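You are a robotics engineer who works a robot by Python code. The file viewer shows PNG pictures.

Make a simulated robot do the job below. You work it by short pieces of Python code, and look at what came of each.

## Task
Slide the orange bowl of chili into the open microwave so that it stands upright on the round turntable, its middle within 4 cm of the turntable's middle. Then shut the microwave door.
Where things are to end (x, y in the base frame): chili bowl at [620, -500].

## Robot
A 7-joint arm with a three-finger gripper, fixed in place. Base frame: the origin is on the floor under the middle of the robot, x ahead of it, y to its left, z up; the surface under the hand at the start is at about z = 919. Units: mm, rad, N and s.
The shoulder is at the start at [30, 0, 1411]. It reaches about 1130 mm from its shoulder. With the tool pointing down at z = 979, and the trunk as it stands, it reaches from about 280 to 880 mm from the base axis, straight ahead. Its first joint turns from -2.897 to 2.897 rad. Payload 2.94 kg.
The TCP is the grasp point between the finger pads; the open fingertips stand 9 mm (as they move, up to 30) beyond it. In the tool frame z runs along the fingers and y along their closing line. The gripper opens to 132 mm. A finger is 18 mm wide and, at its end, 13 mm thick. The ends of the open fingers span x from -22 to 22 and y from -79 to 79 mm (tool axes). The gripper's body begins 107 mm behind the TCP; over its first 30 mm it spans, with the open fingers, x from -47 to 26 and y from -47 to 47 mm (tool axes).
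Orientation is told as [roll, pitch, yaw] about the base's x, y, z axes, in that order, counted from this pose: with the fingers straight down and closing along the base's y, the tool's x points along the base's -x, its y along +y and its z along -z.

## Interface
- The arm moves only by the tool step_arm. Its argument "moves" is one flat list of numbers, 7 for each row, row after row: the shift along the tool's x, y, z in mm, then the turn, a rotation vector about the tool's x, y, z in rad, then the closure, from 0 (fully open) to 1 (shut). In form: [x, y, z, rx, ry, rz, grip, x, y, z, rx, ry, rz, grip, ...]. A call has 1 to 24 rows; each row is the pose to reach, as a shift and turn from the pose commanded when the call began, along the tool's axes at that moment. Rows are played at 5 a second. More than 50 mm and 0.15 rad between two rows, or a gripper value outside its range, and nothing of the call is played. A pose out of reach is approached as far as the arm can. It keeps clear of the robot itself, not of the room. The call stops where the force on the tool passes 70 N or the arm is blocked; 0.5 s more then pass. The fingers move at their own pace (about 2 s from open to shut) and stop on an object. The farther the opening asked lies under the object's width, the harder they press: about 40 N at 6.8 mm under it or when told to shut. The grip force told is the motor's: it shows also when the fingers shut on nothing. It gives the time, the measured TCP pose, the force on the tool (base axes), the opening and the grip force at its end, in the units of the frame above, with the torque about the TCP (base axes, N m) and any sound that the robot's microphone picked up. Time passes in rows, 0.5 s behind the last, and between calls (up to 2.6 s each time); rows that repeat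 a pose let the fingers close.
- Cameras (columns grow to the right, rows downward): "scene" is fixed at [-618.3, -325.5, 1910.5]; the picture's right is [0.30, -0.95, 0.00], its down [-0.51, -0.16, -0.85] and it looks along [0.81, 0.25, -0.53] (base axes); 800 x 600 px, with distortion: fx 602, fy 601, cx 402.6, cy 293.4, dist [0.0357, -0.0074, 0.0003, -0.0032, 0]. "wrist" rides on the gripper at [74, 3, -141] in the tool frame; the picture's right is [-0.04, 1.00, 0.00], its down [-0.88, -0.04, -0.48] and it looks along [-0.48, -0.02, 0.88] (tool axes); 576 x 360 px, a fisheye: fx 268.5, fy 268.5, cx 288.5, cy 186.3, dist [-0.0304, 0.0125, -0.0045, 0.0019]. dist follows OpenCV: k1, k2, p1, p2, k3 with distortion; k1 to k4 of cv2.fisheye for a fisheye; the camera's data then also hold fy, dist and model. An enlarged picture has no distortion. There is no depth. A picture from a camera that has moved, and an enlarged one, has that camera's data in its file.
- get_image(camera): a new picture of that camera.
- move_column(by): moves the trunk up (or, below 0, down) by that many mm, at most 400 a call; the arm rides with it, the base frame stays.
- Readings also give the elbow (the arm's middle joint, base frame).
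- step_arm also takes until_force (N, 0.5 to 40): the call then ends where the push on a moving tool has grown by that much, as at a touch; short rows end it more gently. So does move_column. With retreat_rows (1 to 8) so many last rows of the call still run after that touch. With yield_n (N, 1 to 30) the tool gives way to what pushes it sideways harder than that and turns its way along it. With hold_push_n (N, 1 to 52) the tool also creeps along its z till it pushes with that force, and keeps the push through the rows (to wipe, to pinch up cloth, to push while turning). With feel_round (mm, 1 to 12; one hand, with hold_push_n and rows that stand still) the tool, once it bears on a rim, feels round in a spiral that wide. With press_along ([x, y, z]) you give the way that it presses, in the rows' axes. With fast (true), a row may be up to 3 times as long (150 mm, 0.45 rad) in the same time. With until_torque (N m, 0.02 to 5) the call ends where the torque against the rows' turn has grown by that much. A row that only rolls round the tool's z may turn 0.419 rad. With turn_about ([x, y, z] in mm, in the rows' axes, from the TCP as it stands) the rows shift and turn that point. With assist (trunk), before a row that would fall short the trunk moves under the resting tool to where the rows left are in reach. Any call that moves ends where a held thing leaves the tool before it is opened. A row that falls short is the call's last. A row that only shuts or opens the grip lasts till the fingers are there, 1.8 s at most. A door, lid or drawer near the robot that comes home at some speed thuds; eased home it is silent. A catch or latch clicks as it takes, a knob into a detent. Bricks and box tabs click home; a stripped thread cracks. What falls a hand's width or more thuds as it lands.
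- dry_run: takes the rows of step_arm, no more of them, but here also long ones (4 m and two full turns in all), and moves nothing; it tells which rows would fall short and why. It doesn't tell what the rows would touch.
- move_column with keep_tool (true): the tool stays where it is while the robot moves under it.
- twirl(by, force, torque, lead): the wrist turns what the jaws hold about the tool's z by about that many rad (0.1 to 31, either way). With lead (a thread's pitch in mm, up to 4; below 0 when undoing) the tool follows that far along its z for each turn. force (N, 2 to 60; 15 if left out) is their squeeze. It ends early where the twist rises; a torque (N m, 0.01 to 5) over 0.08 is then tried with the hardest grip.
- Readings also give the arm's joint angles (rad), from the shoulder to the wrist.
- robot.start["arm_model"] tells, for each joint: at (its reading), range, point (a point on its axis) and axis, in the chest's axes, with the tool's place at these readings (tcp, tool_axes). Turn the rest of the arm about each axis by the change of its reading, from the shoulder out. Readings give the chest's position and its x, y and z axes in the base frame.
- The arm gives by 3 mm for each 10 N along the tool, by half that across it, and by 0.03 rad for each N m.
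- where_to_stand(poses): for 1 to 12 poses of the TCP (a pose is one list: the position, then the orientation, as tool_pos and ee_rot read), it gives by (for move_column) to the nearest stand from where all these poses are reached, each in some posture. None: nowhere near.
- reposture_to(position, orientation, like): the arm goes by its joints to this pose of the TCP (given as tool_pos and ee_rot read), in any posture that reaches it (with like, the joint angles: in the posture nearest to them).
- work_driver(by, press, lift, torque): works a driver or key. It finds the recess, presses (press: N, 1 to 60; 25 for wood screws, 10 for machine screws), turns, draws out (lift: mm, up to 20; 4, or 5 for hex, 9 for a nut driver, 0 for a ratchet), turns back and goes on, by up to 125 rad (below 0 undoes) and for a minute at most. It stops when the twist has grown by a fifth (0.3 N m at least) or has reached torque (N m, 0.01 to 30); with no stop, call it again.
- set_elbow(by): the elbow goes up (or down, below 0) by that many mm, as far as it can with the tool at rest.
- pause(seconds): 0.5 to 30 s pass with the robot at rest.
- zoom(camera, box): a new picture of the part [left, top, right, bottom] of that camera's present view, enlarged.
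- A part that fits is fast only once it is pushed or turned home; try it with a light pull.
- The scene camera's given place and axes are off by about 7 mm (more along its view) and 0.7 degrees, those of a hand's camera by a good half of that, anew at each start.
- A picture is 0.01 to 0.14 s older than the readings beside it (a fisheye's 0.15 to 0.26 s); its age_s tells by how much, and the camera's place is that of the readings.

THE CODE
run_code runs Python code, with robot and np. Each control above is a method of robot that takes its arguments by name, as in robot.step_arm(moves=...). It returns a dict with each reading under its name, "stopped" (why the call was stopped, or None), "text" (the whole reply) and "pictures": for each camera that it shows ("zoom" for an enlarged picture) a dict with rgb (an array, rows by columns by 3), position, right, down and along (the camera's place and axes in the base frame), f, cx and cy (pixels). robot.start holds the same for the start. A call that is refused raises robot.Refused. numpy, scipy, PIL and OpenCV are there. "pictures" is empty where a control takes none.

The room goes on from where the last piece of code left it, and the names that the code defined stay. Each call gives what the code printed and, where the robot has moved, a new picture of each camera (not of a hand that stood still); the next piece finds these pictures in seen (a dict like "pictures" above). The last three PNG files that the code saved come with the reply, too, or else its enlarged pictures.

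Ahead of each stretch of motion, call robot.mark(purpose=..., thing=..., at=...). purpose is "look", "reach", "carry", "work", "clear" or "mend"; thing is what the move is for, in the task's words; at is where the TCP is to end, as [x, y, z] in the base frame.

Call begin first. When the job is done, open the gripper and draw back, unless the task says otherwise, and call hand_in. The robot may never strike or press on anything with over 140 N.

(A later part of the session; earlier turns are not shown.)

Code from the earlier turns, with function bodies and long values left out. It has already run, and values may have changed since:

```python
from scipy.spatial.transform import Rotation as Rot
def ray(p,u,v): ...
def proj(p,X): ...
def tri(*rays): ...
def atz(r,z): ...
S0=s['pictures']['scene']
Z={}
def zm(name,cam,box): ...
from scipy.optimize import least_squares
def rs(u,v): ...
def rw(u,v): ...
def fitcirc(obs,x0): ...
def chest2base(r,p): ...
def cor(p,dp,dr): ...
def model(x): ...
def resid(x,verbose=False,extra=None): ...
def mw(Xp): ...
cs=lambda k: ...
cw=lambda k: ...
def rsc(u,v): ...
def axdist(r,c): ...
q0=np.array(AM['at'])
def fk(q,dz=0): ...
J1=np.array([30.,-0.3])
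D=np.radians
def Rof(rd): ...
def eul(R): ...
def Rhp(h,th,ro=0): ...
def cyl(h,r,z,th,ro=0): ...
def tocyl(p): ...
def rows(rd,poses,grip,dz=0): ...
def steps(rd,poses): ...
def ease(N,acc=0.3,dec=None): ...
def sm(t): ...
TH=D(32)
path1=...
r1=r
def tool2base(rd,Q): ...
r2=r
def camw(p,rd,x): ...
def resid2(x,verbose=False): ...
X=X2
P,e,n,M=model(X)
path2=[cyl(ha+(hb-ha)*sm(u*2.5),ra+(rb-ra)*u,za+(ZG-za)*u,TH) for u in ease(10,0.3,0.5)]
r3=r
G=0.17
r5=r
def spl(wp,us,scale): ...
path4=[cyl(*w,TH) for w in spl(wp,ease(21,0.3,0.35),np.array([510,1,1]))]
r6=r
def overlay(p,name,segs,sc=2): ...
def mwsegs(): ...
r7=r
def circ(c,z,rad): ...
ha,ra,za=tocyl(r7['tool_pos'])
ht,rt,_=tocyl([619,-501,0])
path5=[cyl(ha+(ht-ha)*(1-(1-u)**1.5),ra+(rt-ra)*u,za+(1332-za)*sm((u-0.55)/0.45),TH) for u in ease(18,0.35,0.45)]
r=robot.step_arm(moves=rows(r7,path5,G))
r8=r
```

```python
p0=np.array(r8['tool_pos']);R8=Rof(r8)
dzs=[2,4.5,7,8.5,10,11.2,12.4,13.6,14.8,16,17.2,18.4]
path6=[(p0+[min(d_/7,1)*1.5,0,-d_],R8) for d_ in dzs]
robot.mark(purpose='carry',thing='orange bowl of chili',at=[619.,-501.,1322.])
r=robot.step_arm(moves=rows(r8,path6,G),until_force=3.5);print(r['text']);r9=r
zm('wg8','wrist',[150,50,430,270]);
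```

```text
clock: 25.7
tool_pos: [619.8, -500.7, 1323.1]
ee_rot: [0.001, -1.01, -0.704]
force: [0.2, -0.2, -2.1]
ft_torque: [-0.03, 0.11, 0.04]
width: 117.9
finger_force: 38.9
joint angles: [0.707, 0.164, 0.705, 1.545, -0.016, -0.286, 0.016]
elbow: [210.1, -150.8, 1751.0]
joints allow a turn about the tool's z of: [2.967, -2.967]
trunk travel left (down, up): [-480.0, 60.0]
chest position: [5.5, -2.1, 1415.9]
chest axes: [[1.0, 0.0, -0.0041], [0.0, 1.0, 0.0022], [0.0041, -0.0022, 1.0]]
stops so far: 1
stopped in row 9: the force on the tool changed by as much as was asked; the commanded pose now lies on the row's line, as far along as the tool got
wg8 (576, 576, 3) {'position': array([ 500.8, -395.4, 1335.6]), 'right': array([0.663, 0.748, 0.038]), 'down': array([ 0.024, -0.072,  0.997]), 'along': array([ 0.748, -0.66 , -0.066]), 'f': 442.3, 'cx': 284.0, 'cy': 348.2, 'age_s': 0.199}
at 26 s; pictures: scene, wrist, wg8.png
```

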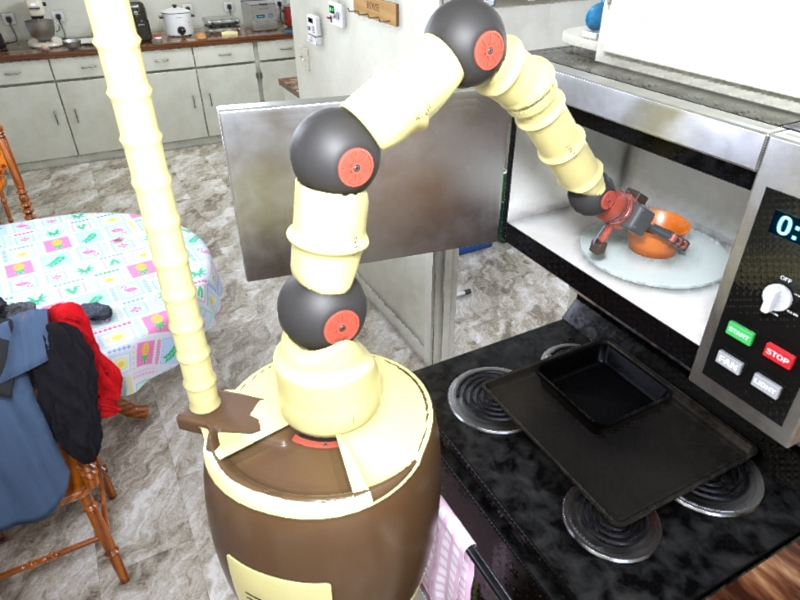

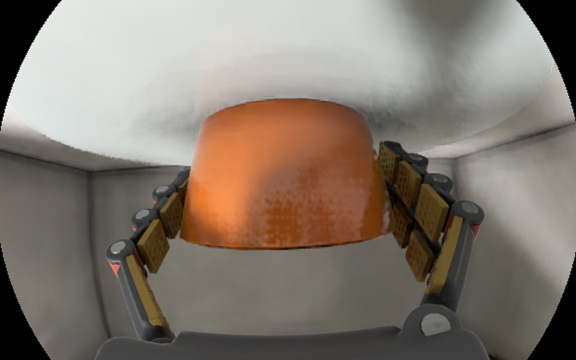

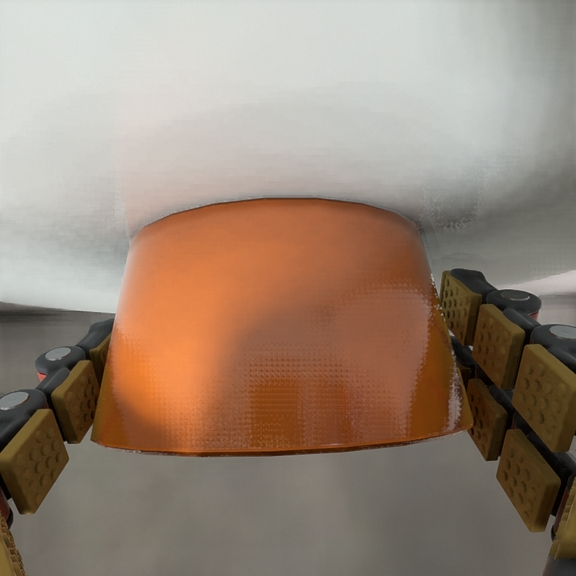

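```python
def jac(q,dz):
    p,R,_=fk(q,dz);J=np.zeros((6,7))
    for i in range(7):
        q2=np.array(q,float);q2[i]+=1e-5;p2,R2,_=fk(q2,dz)
        J[:3,i]=(p2-p)/1e-5/1000;J[3:,i]=Rot.from_matrix(R2@R.T).as_rotvec()/1e-5
    return p,R,J
def track(q,poses,dz,k=0.0,qn=None):
    q=np.array(q,float);out=[]
    for pt_,Rt in poses:
        for it in range(4):
            p,R,J=jac(q,dz);er=np.r_[(pt_-p)/1000,Rot.from_matrix(Rt@R.T).as_rotvec()]
            Jp=J.T@np.linalg.inv(J@J.T+1e-4*np.eye(6));q=q+Jp@er
            if it==0 and k: q=q+k*(np.eye(7)-Jp@J)@(qn-q)
        out.append(q.copy())
    return np.array(out)
for k in (0,0.03):
    qa=track(q0,path1,2,k,q0)[-1];qb=track(r2['joint angles'],path2,-165,k,q0)[-1];qc=track(r5['joint angles'],path4[:10],-165,k,q0)[-1];qd=track(r7['joint angles'],path5,5,k,q0)[-1]
    print(k);print(qa,r1['joint angles']);print(qb,r3['joint angles']);print(qc,r6['joint angles']);print(qd,r8['joint angles'])
# door pivot
Hin=mw([P['hx'],P['hy'],0])[:2];phi0=(P['psi']+np.pi)-P['da'];print('open by',np.degrees(phi0),Hin)
def rot_al(ph): return np.array([[np.cos(ph),-np.sin(ph)],[np.sin(ph),np.cos(ph)]])
Cc=np.array([P['ap']-P['dth']-1,P['lo']]);Rm=rot_al(phi0)
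piv=np.linalg.solve(np.eye(2)-Rm,Hin-Rm@Cc);PV=M(piv[0],piv[1],0);print('pivot',piv,PV)
Fe=np.array([P['hx'],P['hy']])+P['dw']*np.array([np.cos(P['da']),np.sin(P['da'])])
print('edge radius',np.linalg.norm(Fe-PV[:2]),'pivot to J1',np.linalg.norm(PV[:2]-J1))
print('post foot',atz(ray(cor(S0,X[:3],X[3:6]),440,365),0))
```

```text
0
[ 1.092 -0.205  1.059  2.151  0.    -0.876 -0.   ] [1.098, -0.209, 1.056, 2.157, -0.005, -0.876, 0.002]
[ 1.099  0.102  1.132  1.768  0.    -0.873 -0.   ] [1.107, 0.094, 1.131, 1.777, -0.014, -0.878, 0.002]
[ 0.915 -0.45   0.788  2.226  0.001 -0.435 -0.   ] [0.934, -0.45, 0.791, 2.227, -0.014, -0.436, 0.005]
[ 0.704  0.173  0.692  1.532  0.001 -0.268 -0.001] [0.71, 0.148, 0.698, 1.552, -0.038, -0.272, 0.037]
0.03
[ 1.092 -0.233  1.088  2.135  0.    -0.861 -0.   ] [1.098, -0.209, 1.056, 2.157, -0.005, -0.876, 0.002]
[ 1.099  0.071  1.173  1.742  0.    -0.857 -0.   ] [1.107, 0.094, 1.131, 1.777, -0.014, -0.878, 0.002]
[ 0.915 -0.471  0.814  2.212  0.001 -0.425 -0.   ] [0.934, -0.45, 0.791, 2.227, -0.014, -0.436, 0.005]
[ 0.704  0.165  0.707  1.522  0.001 -0.265 -0.001] [0.71, 0.148, 0.698, 1.552, -0.038, -0.272, 0.037]
open by 99.96668959136453 [213.629 254.725]
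pivot [210.135 280.489] [ 669.786 -153.082    0.   ]
edge radius 574.6532744138829 pivot to J1 657.7756324844662
post foot [1637.924  178.701   -0.   ]
at 26 s; pictures: none, as the robot has not moved
```

```python
ZT=P['dzt'];OFF=P['ap']-piv[0]
fing=np.array([[x,y,z] for z in np.arange(30,-56,-2.) for x,y in([(-22,0),(22,0),(-22,13),(22,13),(-9,-13),(9,-13)] if z>3 else [(-22,0),(22,0),(-22,20),(22,20),(-9,-20),(9,-20)])],float)
def doorax(ph):
    a=P['psi']+np.pi-ph; return np.array([np.cos(a),np.sin(a),0]),np.array([np.sin(a),-np.cos(a),0])
def pushpose(ph,rd_,z,th,gap=0):
    u,m=doorax(ph);off=40
    for _ in range(6):
        p=PV+u*rd_+m*off;p[2]=z;h,_,_=tocyl(p);R=Rhp(h,th);Q=p+fing@R.T;Q=Q[Q[:,2]<ZT]
        off+=OFF+gap-((Q-PV)@m).min()
    return p,R
MAST=np.array([-47,172.])
def linkpts(js):
    out=[]
    for (a_,b_,rad) in[(1,2,55),(2,3,55),(3,4,52),(4,5,48)]:
        for t in np.linspace(0,1,8): out.append((js[a_]+(js[b_]-js[a_])*t,rad))
    out.append((js[1],62));return out
def doordist(p,ph):
    u,m=doorax(ph);w=p-PV;c=np.array([w@u,w@m,p[2]]);lo=np.array([0,OFF-39,P['dzb']]);hi=np.array([576,OFF,ZT])
    return np.linalg.norm(np.maximum(0,np.maximum(lo-c,c-hi)))
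def boxd(c,lo,hi): return np.linalg.norm(np.maximum(0,np.maximum(np.array(lo)-c,c-np.array(hi))))
def mwdist(p):
    c=mw(p);return min(boxd(c,[-200,-470,1599],[222,285,1648]),boxd(c,[-200,-470,1553],[181,285,1648]),boxd(c,[-200,-470,1224],[181,285,1278]),boxd(c,[-200,-470,1224],[245,-297,1648]),boxd(c,[-200,266,1224],[181,285,1648]),boxd(c,[-200,-900,1648],[100,290,2300]))
body=np.array([[x,y,z] for x in(-47,26) for y in(-47,47) for z in(-107,-165)]+[[-78,y,z] for y in(-15,15) for z in(-105,-155)]+[[92,y,z] for y in(-12,18) for z in(-135,-170)],float)
openf=np.array([[x,y,z] for x in(-22,22) for y in(-86,86) for z in(30,-60)],float)
def report(qs,poses,dz,phs,fingers=True):
    for q,(p,R),ph in zip(qs,poses,np.broadcast_to(phs,len(qs))):
        js=fk(q,dz)[2];L=linkpts(js)+[(js[5],44),(js[6],42)]+[(p+R@b_,0) for b_ in body]+([(p+R@b_,0) for b_ in openf] if fingers else [])
        print('ph %3.0f'%np.degrees(ph),p.round(),q[[0,1,2,3,5]].round(2),'mast %.0f'%min(np.linalg.norm(c[:2]-MAST) for c,_ in L),'door %.0f'%min(doordist(c,ph)-rad for c,rad in L),'mw %.0f'%min(mwdist(c)-rad for c,rad in L))
RDOOR=335;ZP=1562;DZ2=225
thof=lambda ph:D(72)+(D(55)-D(72))*sm(1-ph/D(30))
pst=pushpose(phi0,RDOOR,ZP,thof(phi0),gap=22);hs,rs_,_=tocyl(pst[0]);print(pst[0],np.degrees(hs),rs_)
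ha,ra,za=tocyl(r9['tool_pos'])
wp=[(ha,ra,za,TH),(ha,700,1340,TH),(ha+D(0.5),610,1368,D(35)),(D(-35),535,1435,D(45)),(D(-25),490,1545,D(57)),(D(-11),475,1670,D(66)),(D(3),480,1755,D(70.5)),(hs,rs_,ZP+DZ2,thof(phi0))]
w7=spl(wp,ease(24,0.3,0.25),np.array([500,1,1,0]));path7=[cyl(*w) for w in w7]
print(steps(r9,path7).max(0))
qs=track(r9['joint angles'],path7,6);report(qs,path7,6,phi0)
phs=np.linspace(phi0,0,21);pp=[pushpose(ph,RDOOR,ZP,thof(ph)) for ph in phs]
qs2=track(qs[-1],pp,6-DZ2);report(qs2,pp,6-DZ2,phs,False)
```

```text
[ 530.683  158.513 1562.   ] 17.598661008818308 525.2662129315644
[47.446  0.091]
ph 100 [ 616. -497. 1324.] [ 0.7   0.17  0.71  1.54 -0.29] mast 189 door 224 mw 12
ph 100 [ 605. -488. 1328.] [ 0.7   0.13  0.72  1.58 -0.3 ] mast 189 door 216 mw 15
ph 100 [ 587. -473. 1333.] [ 0.7   0.07  0.73  1.64 -0.32] mast 189 door 205 mw 20
ph 100 [ 563. -453. 1340.] [ 0.7  -0.    0.75  1.72 -0.33] mast 188 door 194 mw 28
ph 100 [ 534. -429. 1349.] [ 0.7  -0.1   0.75  1.82 -0.33] mast 169 door 186 mw 37
ph 100 [ 505. -399. 1363.] [ 0.7  -0.2   0.74  1.92 -0.28] mast 149 door 182 mw 50
ph 100 [ 484. -365. 1385.] [ 0.68 -0.3   0.69  2.   -0.16] mast 133 door 170 mw 61
ph 100 [ 472. -329. 1414.] [ 0.64 -0.38  0.62  2.04  0.02] mast 124 door 148 mw 62
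ph 100 [ 467. -295. 1447.] [ 0.59 -0.42  0.54  2.04  0.22] mast 121 door 127 mw 49
ph 100 [ 467. -263. 1481.] [ 0.54 -0.44  0.47  2.02  0.41] mast 123 door 109 mw 56
ph 100 [ 470. -232. 1516.] [ 0.49 -0.44  0.41  1.97  0.58] mast 128 door 89 mw 67
ph 100 [ 475. -202. 1551.] [ 0.43 -0.42  0.35  1.91  0.73] mast 135 door 69 mw 68
ph 100 [ 481. -172. 1585.] [ 0.36 -0.39  0.31  1.84  0.88] mast 142 door 48 mw 51
ph 100 [ 488. -142. 1619.] [ 0.3  -0.36  0.26  1.76  1.  ] mast 149 door 29 mw 55
ph 100 [ 493. -111. 1651.] [ 0.23 -0.32  0.22  1.68  1.12] mast 156 door 40 mw 70
ph 100 [ 498.  -78. 1682.] [ 0.16 -0.28  0.18  1.6   1.23] mast 163 door 57 mw 88
ph 100 [ 501.  -44. 1711.] [ 0.09 -0.23  0.14  1.52  1.33] mast 170 door 84 mw 114
ph 100 [ 505.   -8. 1737.] [ 0.02 -0.18  0.11  1.43  1.42] mast 176 door 110 mw 143
ph 100 [ 510.   31. 1758.] [-0.07 -0.12  0.08  1.35  1.49] mast 181 door 131 mw 171
ph 100 [ 518.   71. 1771.] [-0.14 -0.07  0.06  1.28  1.54] mast 185 door 145 mw 196
ph 100 [ 524.  106. 1779.] [-0.21 -0.02  0.05  1.22  1.57] mast 188 door 152 mw 222
ph 100 [ 528.  134. 1783.] [-0.26  0.02  0.04  1.18  1.59] mast 189 door 157 mw 246
ph 100 [ 530.  152. 1786.] [-0.3   0.04  0.03  1.15  1.61] mast 189 door 160 mw 262
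ph 100 [ 531.  159. 1787.] [-0.31  0.05  0.03  1.14  1.61] mast 189 door 161 mw 266
ph 100 [ 513.  146. 1562.] [-0.29 -0.    0.04  1.19  1.6 ] mast 189 door 64 mw 278
ph  95 [ 486.  130. 1562.] [-0.28 -0.08  0.04  1.26  1.6 ] mast 187 door 64 mw 278
ph  90 [ 461.  112. 1562.] [-0.25 -0.15  0.05  1.33  1.6 ] mast 186 door 64 mw 279
ph  85 [ 438.   92. 1562.] [-0.22 -0.2   0.05  1.38  1.6 ] mast 185 door 65 mw 281
ph  80 [ 418.   71. 1562.] [-0.18 -0.26  0.05  1.42  1.61] mast 183 door 65 mw 281
ph  75 [ 399.   48. 1562.] [-0.13 -0.3   0.05  1.46  1.62] mast 181 door 64 mw 279
ph  70 [ 382.   23. 1562.] [-0.07 -0.34  0.05  1.49  1.63] mast 177 door 64 mw 275
ph  65 [ 368.   -4. 1562.] [ 0.01 -0.37  0.05  1.52  1.64] mast 172 door 39 mw 268
ph  60 [ 355.  -33. 1562.] [ 0.1  -0.39  0.05  1.53  1.64] mast 164 door 31 mw 257
ph  55 [ 345.  -63. 1562.] [ 0.2  -0.4   0.04  1.54  1.65] mast 154 door 34 mw 241
ph  50 [ 339.  -91. 1562.] [ 0.29 -0.4   0.04  1.54  1.65] mast 144 door 59 mw 225
ph  45 [ 335. -119. 1562.] [ 0.37 -0.39  0.05  1.53  1.64] mast 133 door 64 mw 208
ph  40 [ 333. -149. 1562.] [ 0.46 -0.37  0.05  1.52  1.64] mast 125 door 65 mw 189
ph  35 [ 334. -179. 1562.] [ 0.53 -0.34  0.05  1.49  1.63] mast 122 door 68 mw 168
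ph  30 [ 337. -206. 1562.] [ 0.59 -0.31  0.05  1.47  1.62] mast 126 door 73 mw 147
ph  25 [ 342. -233. 1562.] [ 0.64 -0.28  0.05  1.45  1.59] mast 130 door 80 mw 129
ph  20 [ 349. -258. 1562.] [ 0.68 -0.28  0.06  1.45  1.52] mast 132 door 87 mw 115
ph  15 [ 358. -283. 1562.] [ 0.71 -0.28  0.07  1.46  1.42] mast 132 door 90 mw 102
ph  10 [ 369. -308. 1562.] [ 0.74 -0.28  0.09  1.47  1.33] mast 135 door 94 mw 88
ph   5 [ 383. -333. 1562.] [ 0.76 -0.26  0.1   1.46  1.25] mast 138 door 99 mw 72
ph   0 [ 400. -357. 1562.] [ 0.77 -0.21  0.1   1.42  1.21] mast 146 door 102 mw 55
at 26 s; pictures: none, as the robot has not moved
```

```python
robot.mark(purpose='clear',thing='orange bowl of chili',at=r9['tool_pos'])
r=robot.step_arm(moves=[0,0,0,0,0,0,0.]);print(r['text']);r10=r
assert r10['width']>129
ha,ra,za=tocyl(r10['tool_pos'])
wp=[(ha,ra,za,TH),(ha,700,1340,TH),(ha+D(0.3),612,1368,D(35)),(D(-36),540,1435,D(45)),(D(-27.5),492,1548,D(57)),(D(-14),470,1680,D(66)),(D(2),480,1760,D(70.5)),(hs,rs_,ZP+DZ2,thof(phi0))]
w7=spl(wp,ease(24,0.3,0.22),np.array([500,1,1,0]));path7=[cyl(*w) for w in w7]
g7=np.clip((np.arange(24)-6)/10,0,1)
print(steps(r10,path7).max(0))
qs=track(r10['joint angles'],path7,6);report(qs[6:17],path7[6:17],6,phi0)
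dr=robot.dry_run(moves=rows(r10,path7,g7));print(dr['text']);assert 'every row is in reach' in dr['text']
robot.mark(purpose='reach',thing='microwave door',at=[float(v) for v in path7[-1][0]])
r=robot.step_arm(moves=rows(r10,path7,g7));print(r['text']);r11=r
zm('sg9','scene',[560,160,750,310]);
```

```text
clock: 26.7
tool_pos: [619.8, -501.8, 1323.1]
ee_rot: [0.003, -1.008, -0.701]
force: [-0.6, 0.2, -0.4]
mean force: [0.07, 0.31, -0.89]
ft_torque: [0.0, 0.03, -0.01]
width: 131.6
finger_force: 0.1
joint angles: [0.707, 0.166, 0.703, 1.541, -0.017, -0.283, 0.017]
elbow: [207.1, -152.4, 1750.3]
joints allow a turn about the tool's z of: [2.967, -2.967]
trunk travel left (down, up): [-480.0, 60.0]
chest position: [4.5, -2.8, 1414.8]
chest axes: [[1.0, 0.0, -0.0038], [0.0, 1.0, 0.0019], [0.0038, -0.0019, 1.0]]
stops so far: 1
[47.323  0.091]
ph 100 [ 483. -368. 1387.] [ 0.68 -0.3   0.69  1.99 -0.15] mast 133 door 173 mw 58
ph 100 [ 471. -334. 1418.] [ 0.65 -0.37  0.61  2.03  0.04] mast 124 door 153 mw 58
ph 100 [ 465. -302. 1452.] [ 0.61 -0.41  0.53  2.03  0.25] mast 121 door 134 mw 42
ph 100 [ 463. -273. 1488.] [ 0.56 -0.43  0.46  2.    0.44] mast 123 door 118 mw 51
ph 100 [ 464. -244. 1525.] [ 0.51 -0.43  0.4   1.95  0.62] mast 127 door 100 mw 62
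ph 100 [ 468. -217. 1562.] [ 0.46 -0.41  0.34  1.88  0.78] mast 133 door 83 mw 57
ph 100 [ 472. -189. 1599.] [ 0.4  -0.39  0.29  1.81  0.92] mast 139 door 64 mw 42
ph 100 [ 477. -160. 1633.] [ 0.34 -0.35  0.24  1.73  1.05] mast 146 door 51 mw 53
ph 100 [ 483. -129. 1666.] [ 0.28 -0.31  0.2   1.65  1.17] mast 154 door 62 mw 67
ph 100 [ 489.  -96. 1696.] [ 0.2  -0.27  0.17  1.58  1.27] mast 161 door 75 mw 87
ph 100 [ 496.  -60. 1722.] [ 0.13 -0.23  0.13  1.5   1.36] mast 168 door 95 mw 113
every row is in reach
clock: 34.4
tool_pos: [532.5, 162.6, 1785.6]
ee_rot: [-0.007, -0.318, 0.304]
force: [-0.7, 0.4, 0.0]
ft_torque: [0.01, -0.02, 0.01]
width: 0.0
finger_force: 30.4
joint angles: [-0.314, 0.03, 0.038, 1.157, -0.009, 1.595, 0.009]
elbow: [90.6, 19.9, 1863.4]
joints allow a turn about the tool's z of: [2.967, -2.967]
trunk travel left (down, up): [-480.0, 60.0]
chest position: [4.0, 2.2, 1418.9]
chest axes: [[1.0, 0.0, -0.0031], [0.0, 1.0, -0.0017], [0.0031, 0.0017, 1.0]]
stops so far: 1
sg9 (602, 800, 3) {'position': array([-618.3, -325.5, 1910.5]), 'right': array([ 0.297, -0.955,  0.   ]), 'down': array([-0.507, -0.158, -0.848]), 'along': array([ 0.809,  0.252, -0.531]), 'f': 2415.8, 'cx': -609.0, 'cy': 534.9, 'age_s': 0.021}
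at 34 s; pictures: scene, wrist, sg9.png
```

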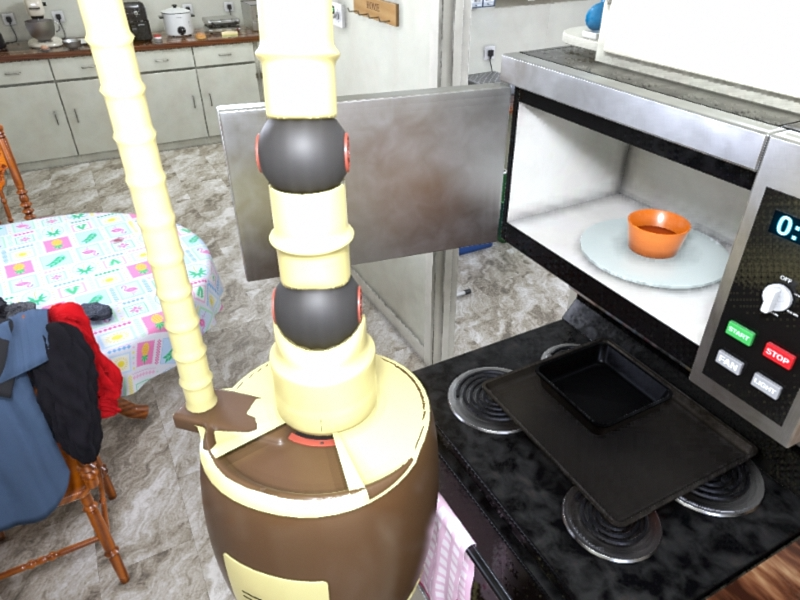

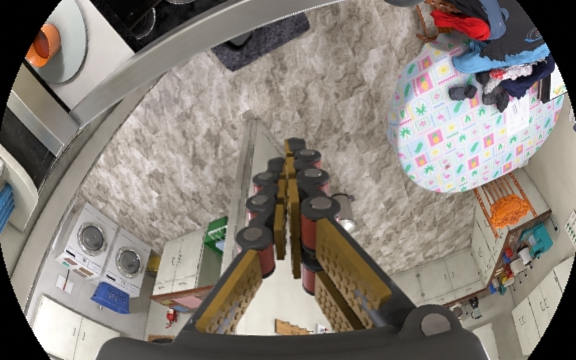

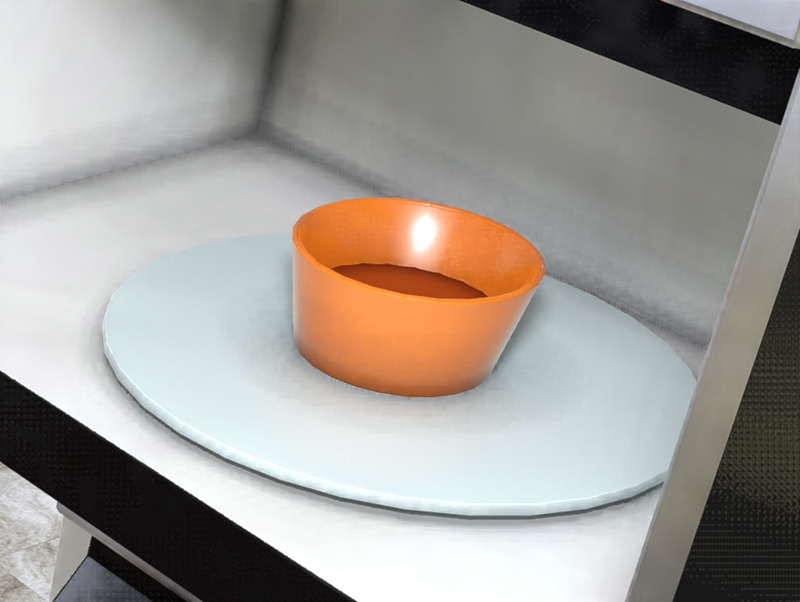

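```python
c9=cs('sg9')
def fc(pp,z,x0): 
    f=least_squares(lambda x:[np.linalg.norm(atz(ray(c9,*q),z)[:2]-x[:2])-x[2] for q in pp],x0);return f.x,np.abs(f.fun).max()
print('turntable',fc([(104,330),(115,288),(160,256),(220,238),(280,234),(560,281),(620,310),(670,348),(695,380),(660,476),(580,503),(480,506),(380,494),(280,469),(190,428),(130,382)],1288.5,[620,-500,150]))
print('bowl foot',fc([(296,348),(320,370),(360,388),(410,396),(450,395),(480,385)],1288.5,[620,-500,50]))
print('bowl rim',fc([(292,234),(305,213),(345,199),(400,198),(460,209),(510,230),(543,260),(535,285),(490,300),(430,301),(370,289),(320,267)],1348,[620,-500,62]))
zm('wd','wrist',[40,0,460,200])
def doorsegs(ph):
    u,m=doorax(ph);zz=np.array([0,0,1.]);A=PV+m*OFF;B=PV+m*(OFF-38)
    return [(A+zz*ZT,A+u*575+zz*ZT),(B+zz*ZT,B+u*575+zz*ZT),(A+zz*P['dzb'],A+u*575+zz*P['dzb']),(A+u*575+zz*ZT,A+u*575+zz*P['dzb']),(B+u*575+zz*ZT,B+u*575+zz*P['dzb'])]
pw=camw(seen['wrist'],r11,X)
tipfinal=np.array(r11['tool_pos'])-[0,0,DZ2]
overlay(pw,'ov.png',doorsegs(phi0)+circ(tipfinal,ZT,15),3)
u,m=doorax(phi0);Q=tipfinal+fing@Rof(r11).T;print('gap',((Q[Q[:,2]<ZT]-PV)@m).min()-OFF,'r',(tipfinal-PV)@u)
```

```text
turntable (array([ 611.071, -501.982,  149.711]), np.float64(2.047844099333247))
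bowl foot (array([ 616.247, -500.754,   49.469]), np.float64(0.6231607425372587))
bowl rim (array([ 618.038, -500.433,   61.329]), np.float64(1.155535326881342))
wd (576, 576, 3) {'position': array([ 423.8,  131.6, 1896.1]), 'right': array([-0.258,  0.966,  0.007]), 'down': array([0.665, 0.172, 0.727]), 'along': array([ 0.701,  0.192, -0.687]), 'f': 184.9, 'cx': 396.3, 'cy': 396.3, 'age_s': 0.188}
gap 25.838636107418573 r 337.303645737341
at 34 s; pictures: wd.png, ov.png
```

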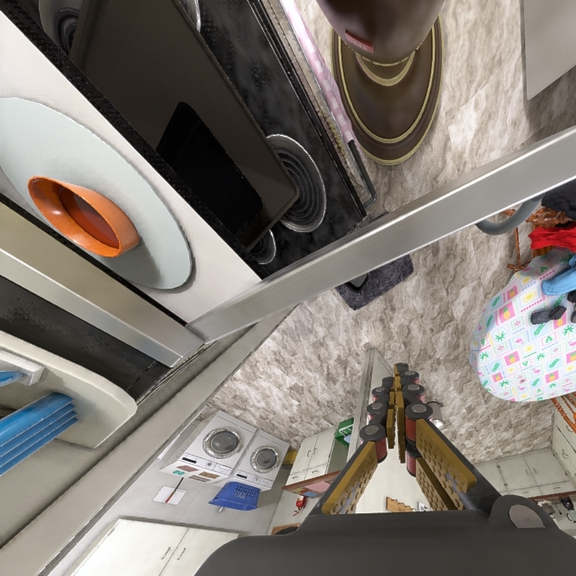

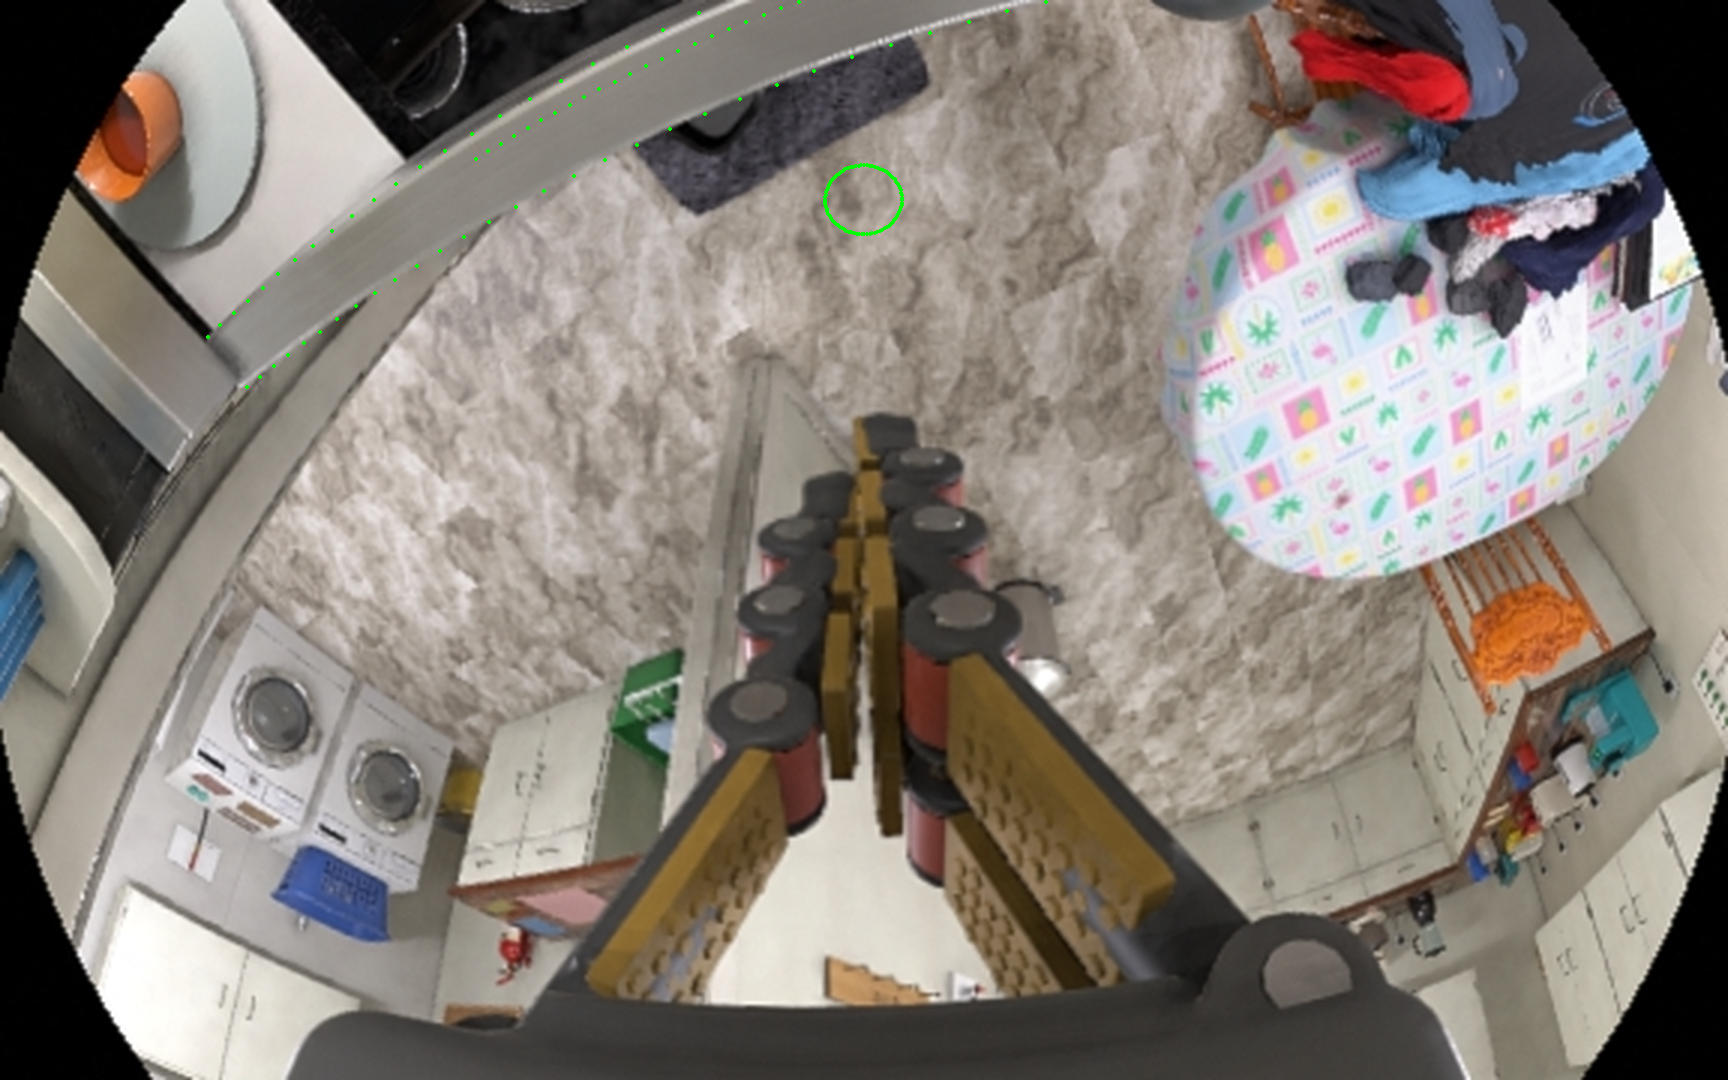

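```python
robot.mark(purpose='reach',thing='microwave door',at=[float(v) for v in tipfinal])
r=robot.move_column(by=-DZ2);print(r['text']);r12=r
pw=camw(robot.get_image(camera='wrist')['pictures']['wrist'],r12,X)
overlay(pw,'ov.png',doorsegs(phi0),2)
ps=cor(robot.get_image(camera='scene')['pictures']['scene'],X[:3],X[3:6])
overlay(ps,'ov2.png',doorsegs(phi0)+doorsegs(D(58))+doorsegs(0),2)
```

```text
clock: 37.6
tool_pos: [531.2, 162.3, 1561.3]
ee_rot: [-0.007, -0.319, 0.305]
force: [-0.5, 0.4, -0.2]
ft_torque: [-0.01, 0.01, 0.02]
width: 0.0
finger_force: 30.1
joint angles: [-0.316, 0.024, 0.045, 1.161, -0.01, 1.59, 0.01]
elbow: [90.7, 18.3, 1640.7]
trunk travel left (down, up): [-259.0, 281.0]
chest position: [3.4, 2.7, 1195.2]
chest axes: [[1.0, 0.0, -0.0029], [0.0, 1.0, -0.0017], [0.0029, 0.0017, 1.0]]
stops so far: 1
at 38 s; pictures: scene, wrist, ov.png, ov2.png
```

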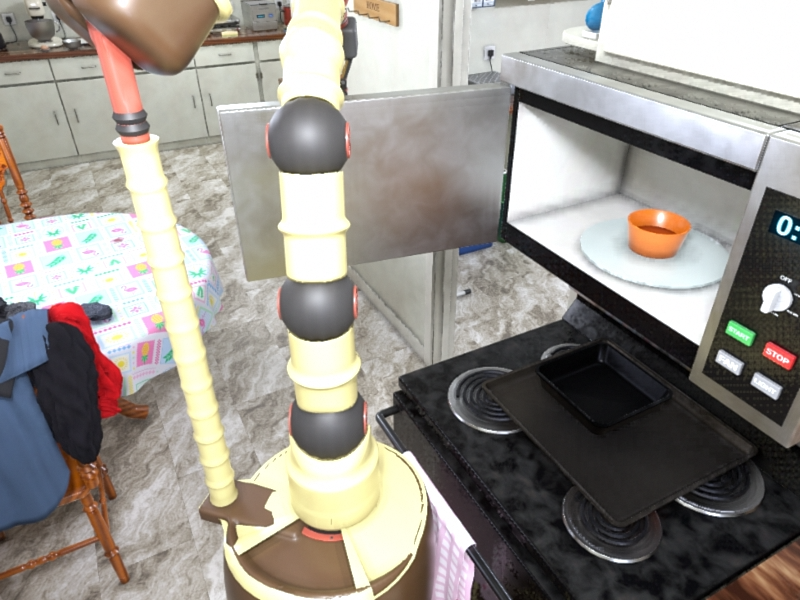

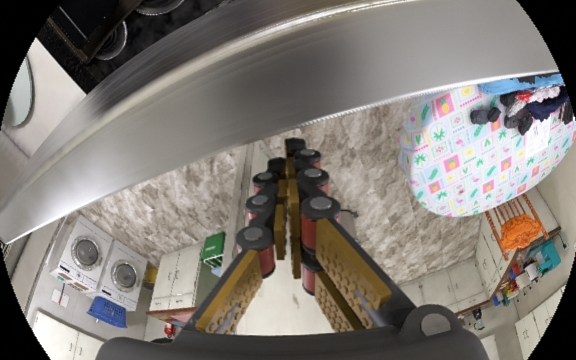

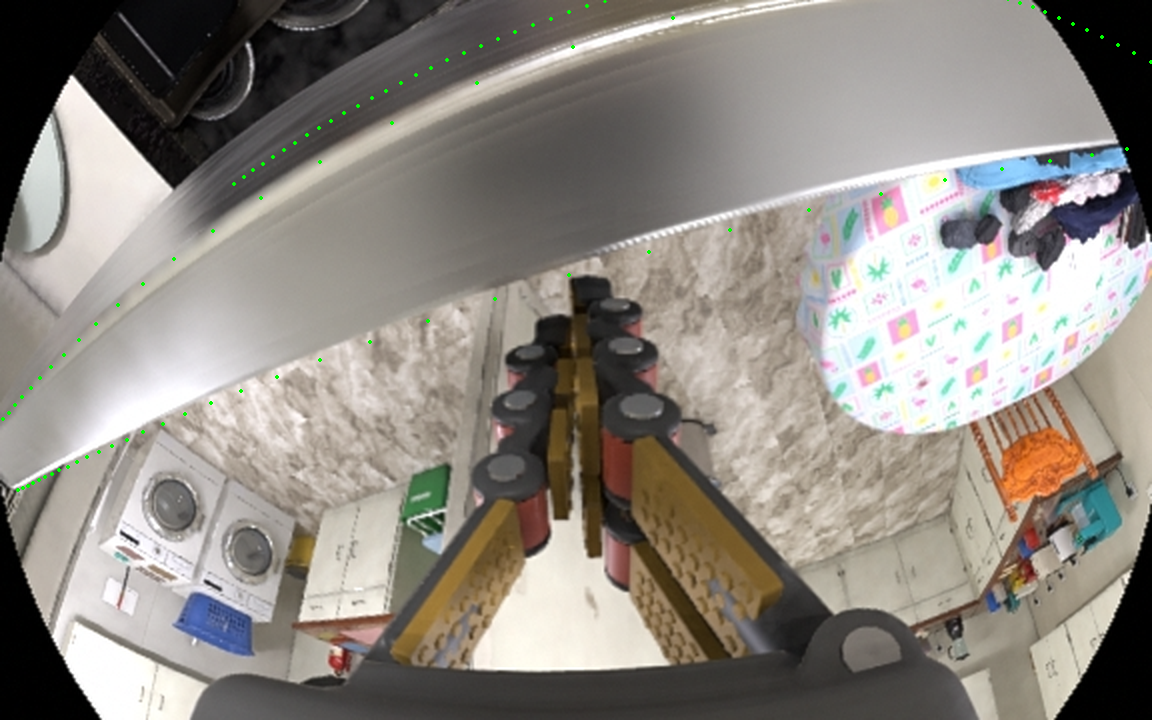

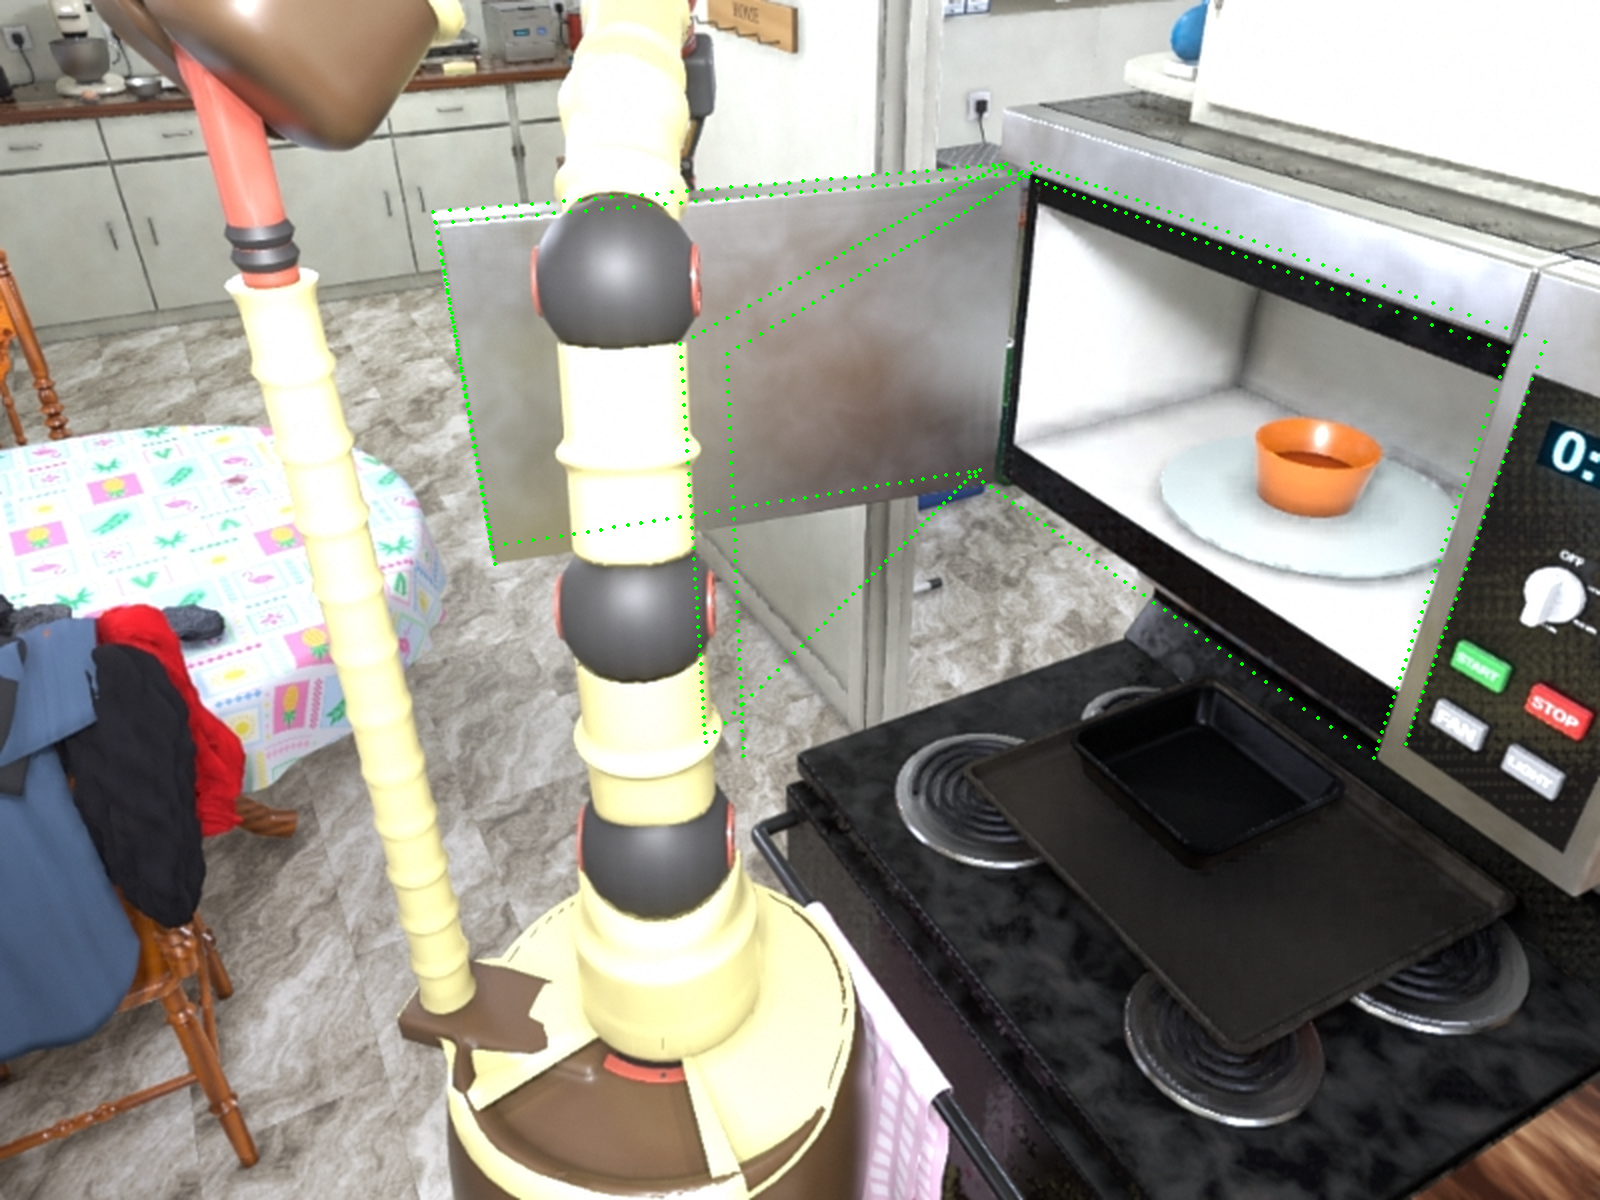

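```python
phA=phi0+26/RDOOR
def pushp(ph): return pushpose(ph,RDOOR,ZP,thof(ph))
path8=[pushp(phA+(D(10)-phA)*u) for u in ease(24,0.4,0.3)]
print(steps(r12,path8).round(2).T)
qs=track(r12['joint angles'],path8,-215);phl=[phA+(D(10)-phA)*u for u in ease(24,0.4,0.3)];report(qs[8:],path8[8:],-215,phl[8:],False)
dr=robot.dry_run(moves=rows(r12,path8,1));print(dr['text']);assert 'every row is in reach' in dr['text']
robot.mark(purpose='work',thing='microwave door',at=[float(v) for v in path8[-1][0]])
r=robot.step_arm(moves=rows(r12,path8,1));print(r['text']);r13=r;print(path8[-1][0])
```

```text
[[ 6.74  7.75 12.73 17.44 21.79 25.7  28.09 28.84 30.62 31.78 32.61 33.56 33.05 29.81 30.54 31.26 30.96 28.44 26.04 23.29 19.57 14.88  9.33  3.18]
 [ 0.01  0.    0.    0.01  0.01  0.02  0.03  0.04  0.05  0.07  0.08  0.1   0.1   0.09  0.09  0.09  0.07  0.06  0.06  0.06  0.06  0.04  0.02  0.01]]
ph  75 [ 400.   50. 1562.] [-0.13 -0.31  0.07  1.46  1.61] mast 181 door 64 mw 279
ph  70 [ 383.   24. 1562.] [-0.07 -0.35  0.06  1.5   1.62] mast 177 door 64 mw 275
ph  65 [ 367.   -5. 1562.] [ 0.01 -0.38  0.06  1.52  1.63] mast 171 door 37 mw 268
ph  60 [ 354.  -36. 1562.] [ 0.11 -0.41  0.06  1.54  1.63] mast 163 door 29 mw 255
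ph  54 [ 344.  -67. 1562.] [ 0.21 -0.42  0.06  1.55  1.64] mast 152 door 35 mw 239
ph  49 [ 338.  -97. 1562.] [ 0.3  -0.41  0.06  1.54  1.64] mast 141 door 64 mw 222
ph  44 [ 334. -127. 1562.] [ 0.39 -0.4   0.06  1.53  1.63] mast 130 door 64 mw 203
ph  38 [ 333. -158. 1562.] [ 0.48 -0.38  0.06  1.52  1.62] mast 123 door 66 mw 182
ph  33 [ 335. -189. 1562.] [ 0.55 -0.34  0.07  1.49  1.62] mast 122 door 70 mw 160
ph  28 [ 339. -217. 1562.] [ 0.61 -0.31  0.07  1.46  1.6 ] mast 127 door 76 mw 139
ph  23 [ 345. -243. 1562.] [ 0.66 -0.29  0.07  1.45  1.55] mast 130 door 83 mw 123
ph  19 [ 351. -265. 1562.] [ 0.69 -0.29  0.08  1.46  1.48] mast 131 door 88 mw 111
ph  15 [ 358. -283. 1562.] [ 0.71 -0.29  0.09  1.46  1.41] mast 131 door 90 mw 102
ph  12 [ 364. -297. 1562.] [ 0.73 -0.29  0.1   1.47  1.36] mast 132 door 92 mw 95
ph  11 [ 368. -305. 1562.] [ 0.73 -0.29  0.1   1.47  1.33] mast 133 door 93 mw 90
ph  10 [ 369. -308. 1562.] [ 0.74 -0.29  0.1   1.47  1.32] mast 133 door 94 mw 88
every row is in reach
clock: 43.5
tool_pos: [370.9, -308.4, 1560.6]
ee_rot: [0.001, -0.528, -0.738]
force: [0.1, -0.2, 0.1]
ft_torque: [0.03, -0.02, 0.0]
width: 0.0
finger_force: 30.0
joint angles: [0.74, -0.291, 0.113, 1.466, 0.003, 1.323, -0.002]
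elbow: [-16.0, 41.1, 1639.9]
joints allow a turn about the tool's z of: [2.967, -2.967]
trunk travel left (down, up): [-259.0, 281.0]
chest position: [3.0, 0.3, 1195.2]
chest axes: [[1.0, 0.0, -0.0016], [0.0, 1.0, -0.0001], [0.0016, 0.0001, 1.0]]
stops so far: 1
[ 369.471 -308.233 1562.   ]
at 44 s; pictures: scene, wrist
```

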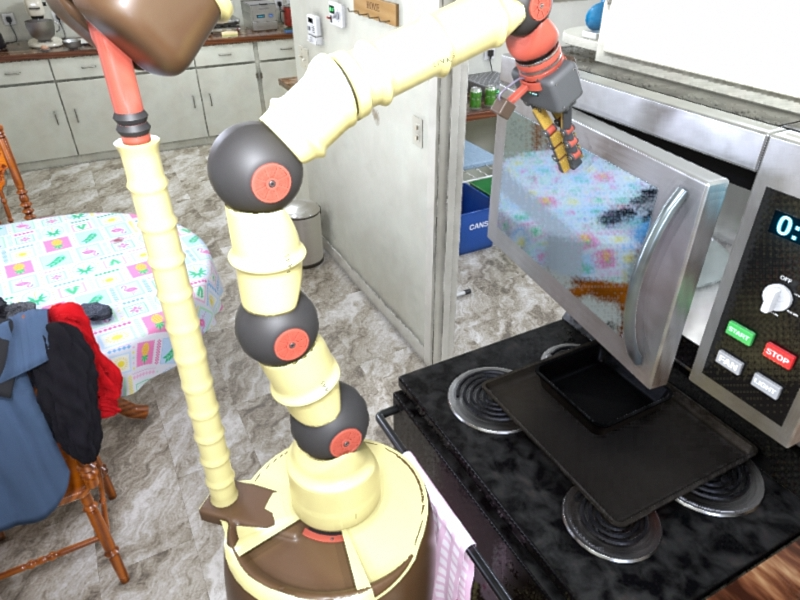

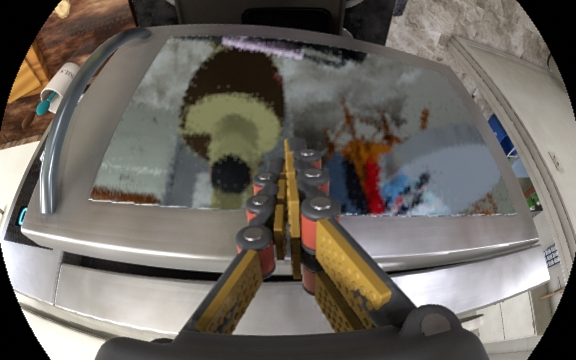

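```python
ds=[55,50,45,40,35,30,25,20,15,11,8,5.5,3.5,1.5,-0.5,-2.5,-4.5,-6.5,-8.5,-10.5]
path9=[pushp(d_/RDOOR) for d_ in ds]
print(steps(r13,path9).max(0),pushp(0)[0])
robot.mark(purpose='work',thing='microwave door',at=[float(v) for v in pushp(0)[0]])
r=robot.step_arm(moves=rows(r13,path9,1),until_force=18);print(r['text']);r14=r
Q=np.array(r['tool_pos'])+fing@Rof(r).T;print('tip a',min(mw(q)[0] for q in Q))
zm('sd','scene',[640,90,800,250]);zm('wd2','wrist',[0,160,200,330]);
```

```text
[4.948 0.014] [ 399.655 -356.706 1562.   ]
clock: 48.4
tool_pos: [400.9, -359.0, 1563.1]
ee_rot: [-0.003, -0.605, -0.76]
force: [-5.7, 7.7, 0.4]
ft_torque: [0.06, 0.02, 0.05]
width: 0.0
finger_force: 29.3
joint angles: [0.777, -0.213, 0.127, 1.407, 0.007, 1.215, -0.014]
elbow: [14.5, 17.8, 1642.1]
joints allow a turn about the tool's z of: [2.967, -2.967]
trunk travel left (down, up): [-261.0, 279.0]
chest position: [-0.9, 2.1, 1196.9]
chest axes: [[1.0, 0.0, -0.0002], [0.0, 1.0, -0.0015], [0.0002, 0.0015, 1.0]]
heard: click
stops so far: 1
stopped in row 20: the force on the tool changed by as much as was asked; the commanded pose now lies on the row's line, as far along as the tool got
tip a 219.4743014077319
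sd (602, 800, 3) {'position': array([-618.3, -325.5, 1910.5]), 'right': array([ 0.297, -0.955,  0.   ]), 'down': array([-0.507, -0.158, -0.848]), 'along': array([ 0.809,  0.252, -0.531]), 'f': 2272.1, 'cx': -742.7, 'cy': 764.4, 'age_s': 0.038}
wd2 (576, 576, 3) {'position': array([ 302.1, -258.5, 1635.4]), 'right': array([0.714, 0.699, 0.023]), 'down': array([ 0.302, -0.337,  0.892]), 'along': array([ 0.631, -0.63 , -0.452]), 'f': 247.8, 'cx': 531.2, 'cy': 44.5, 'age_s': 0.205}
at 48 s; pictures: scene, wrist, sd.png, wd2.png
```

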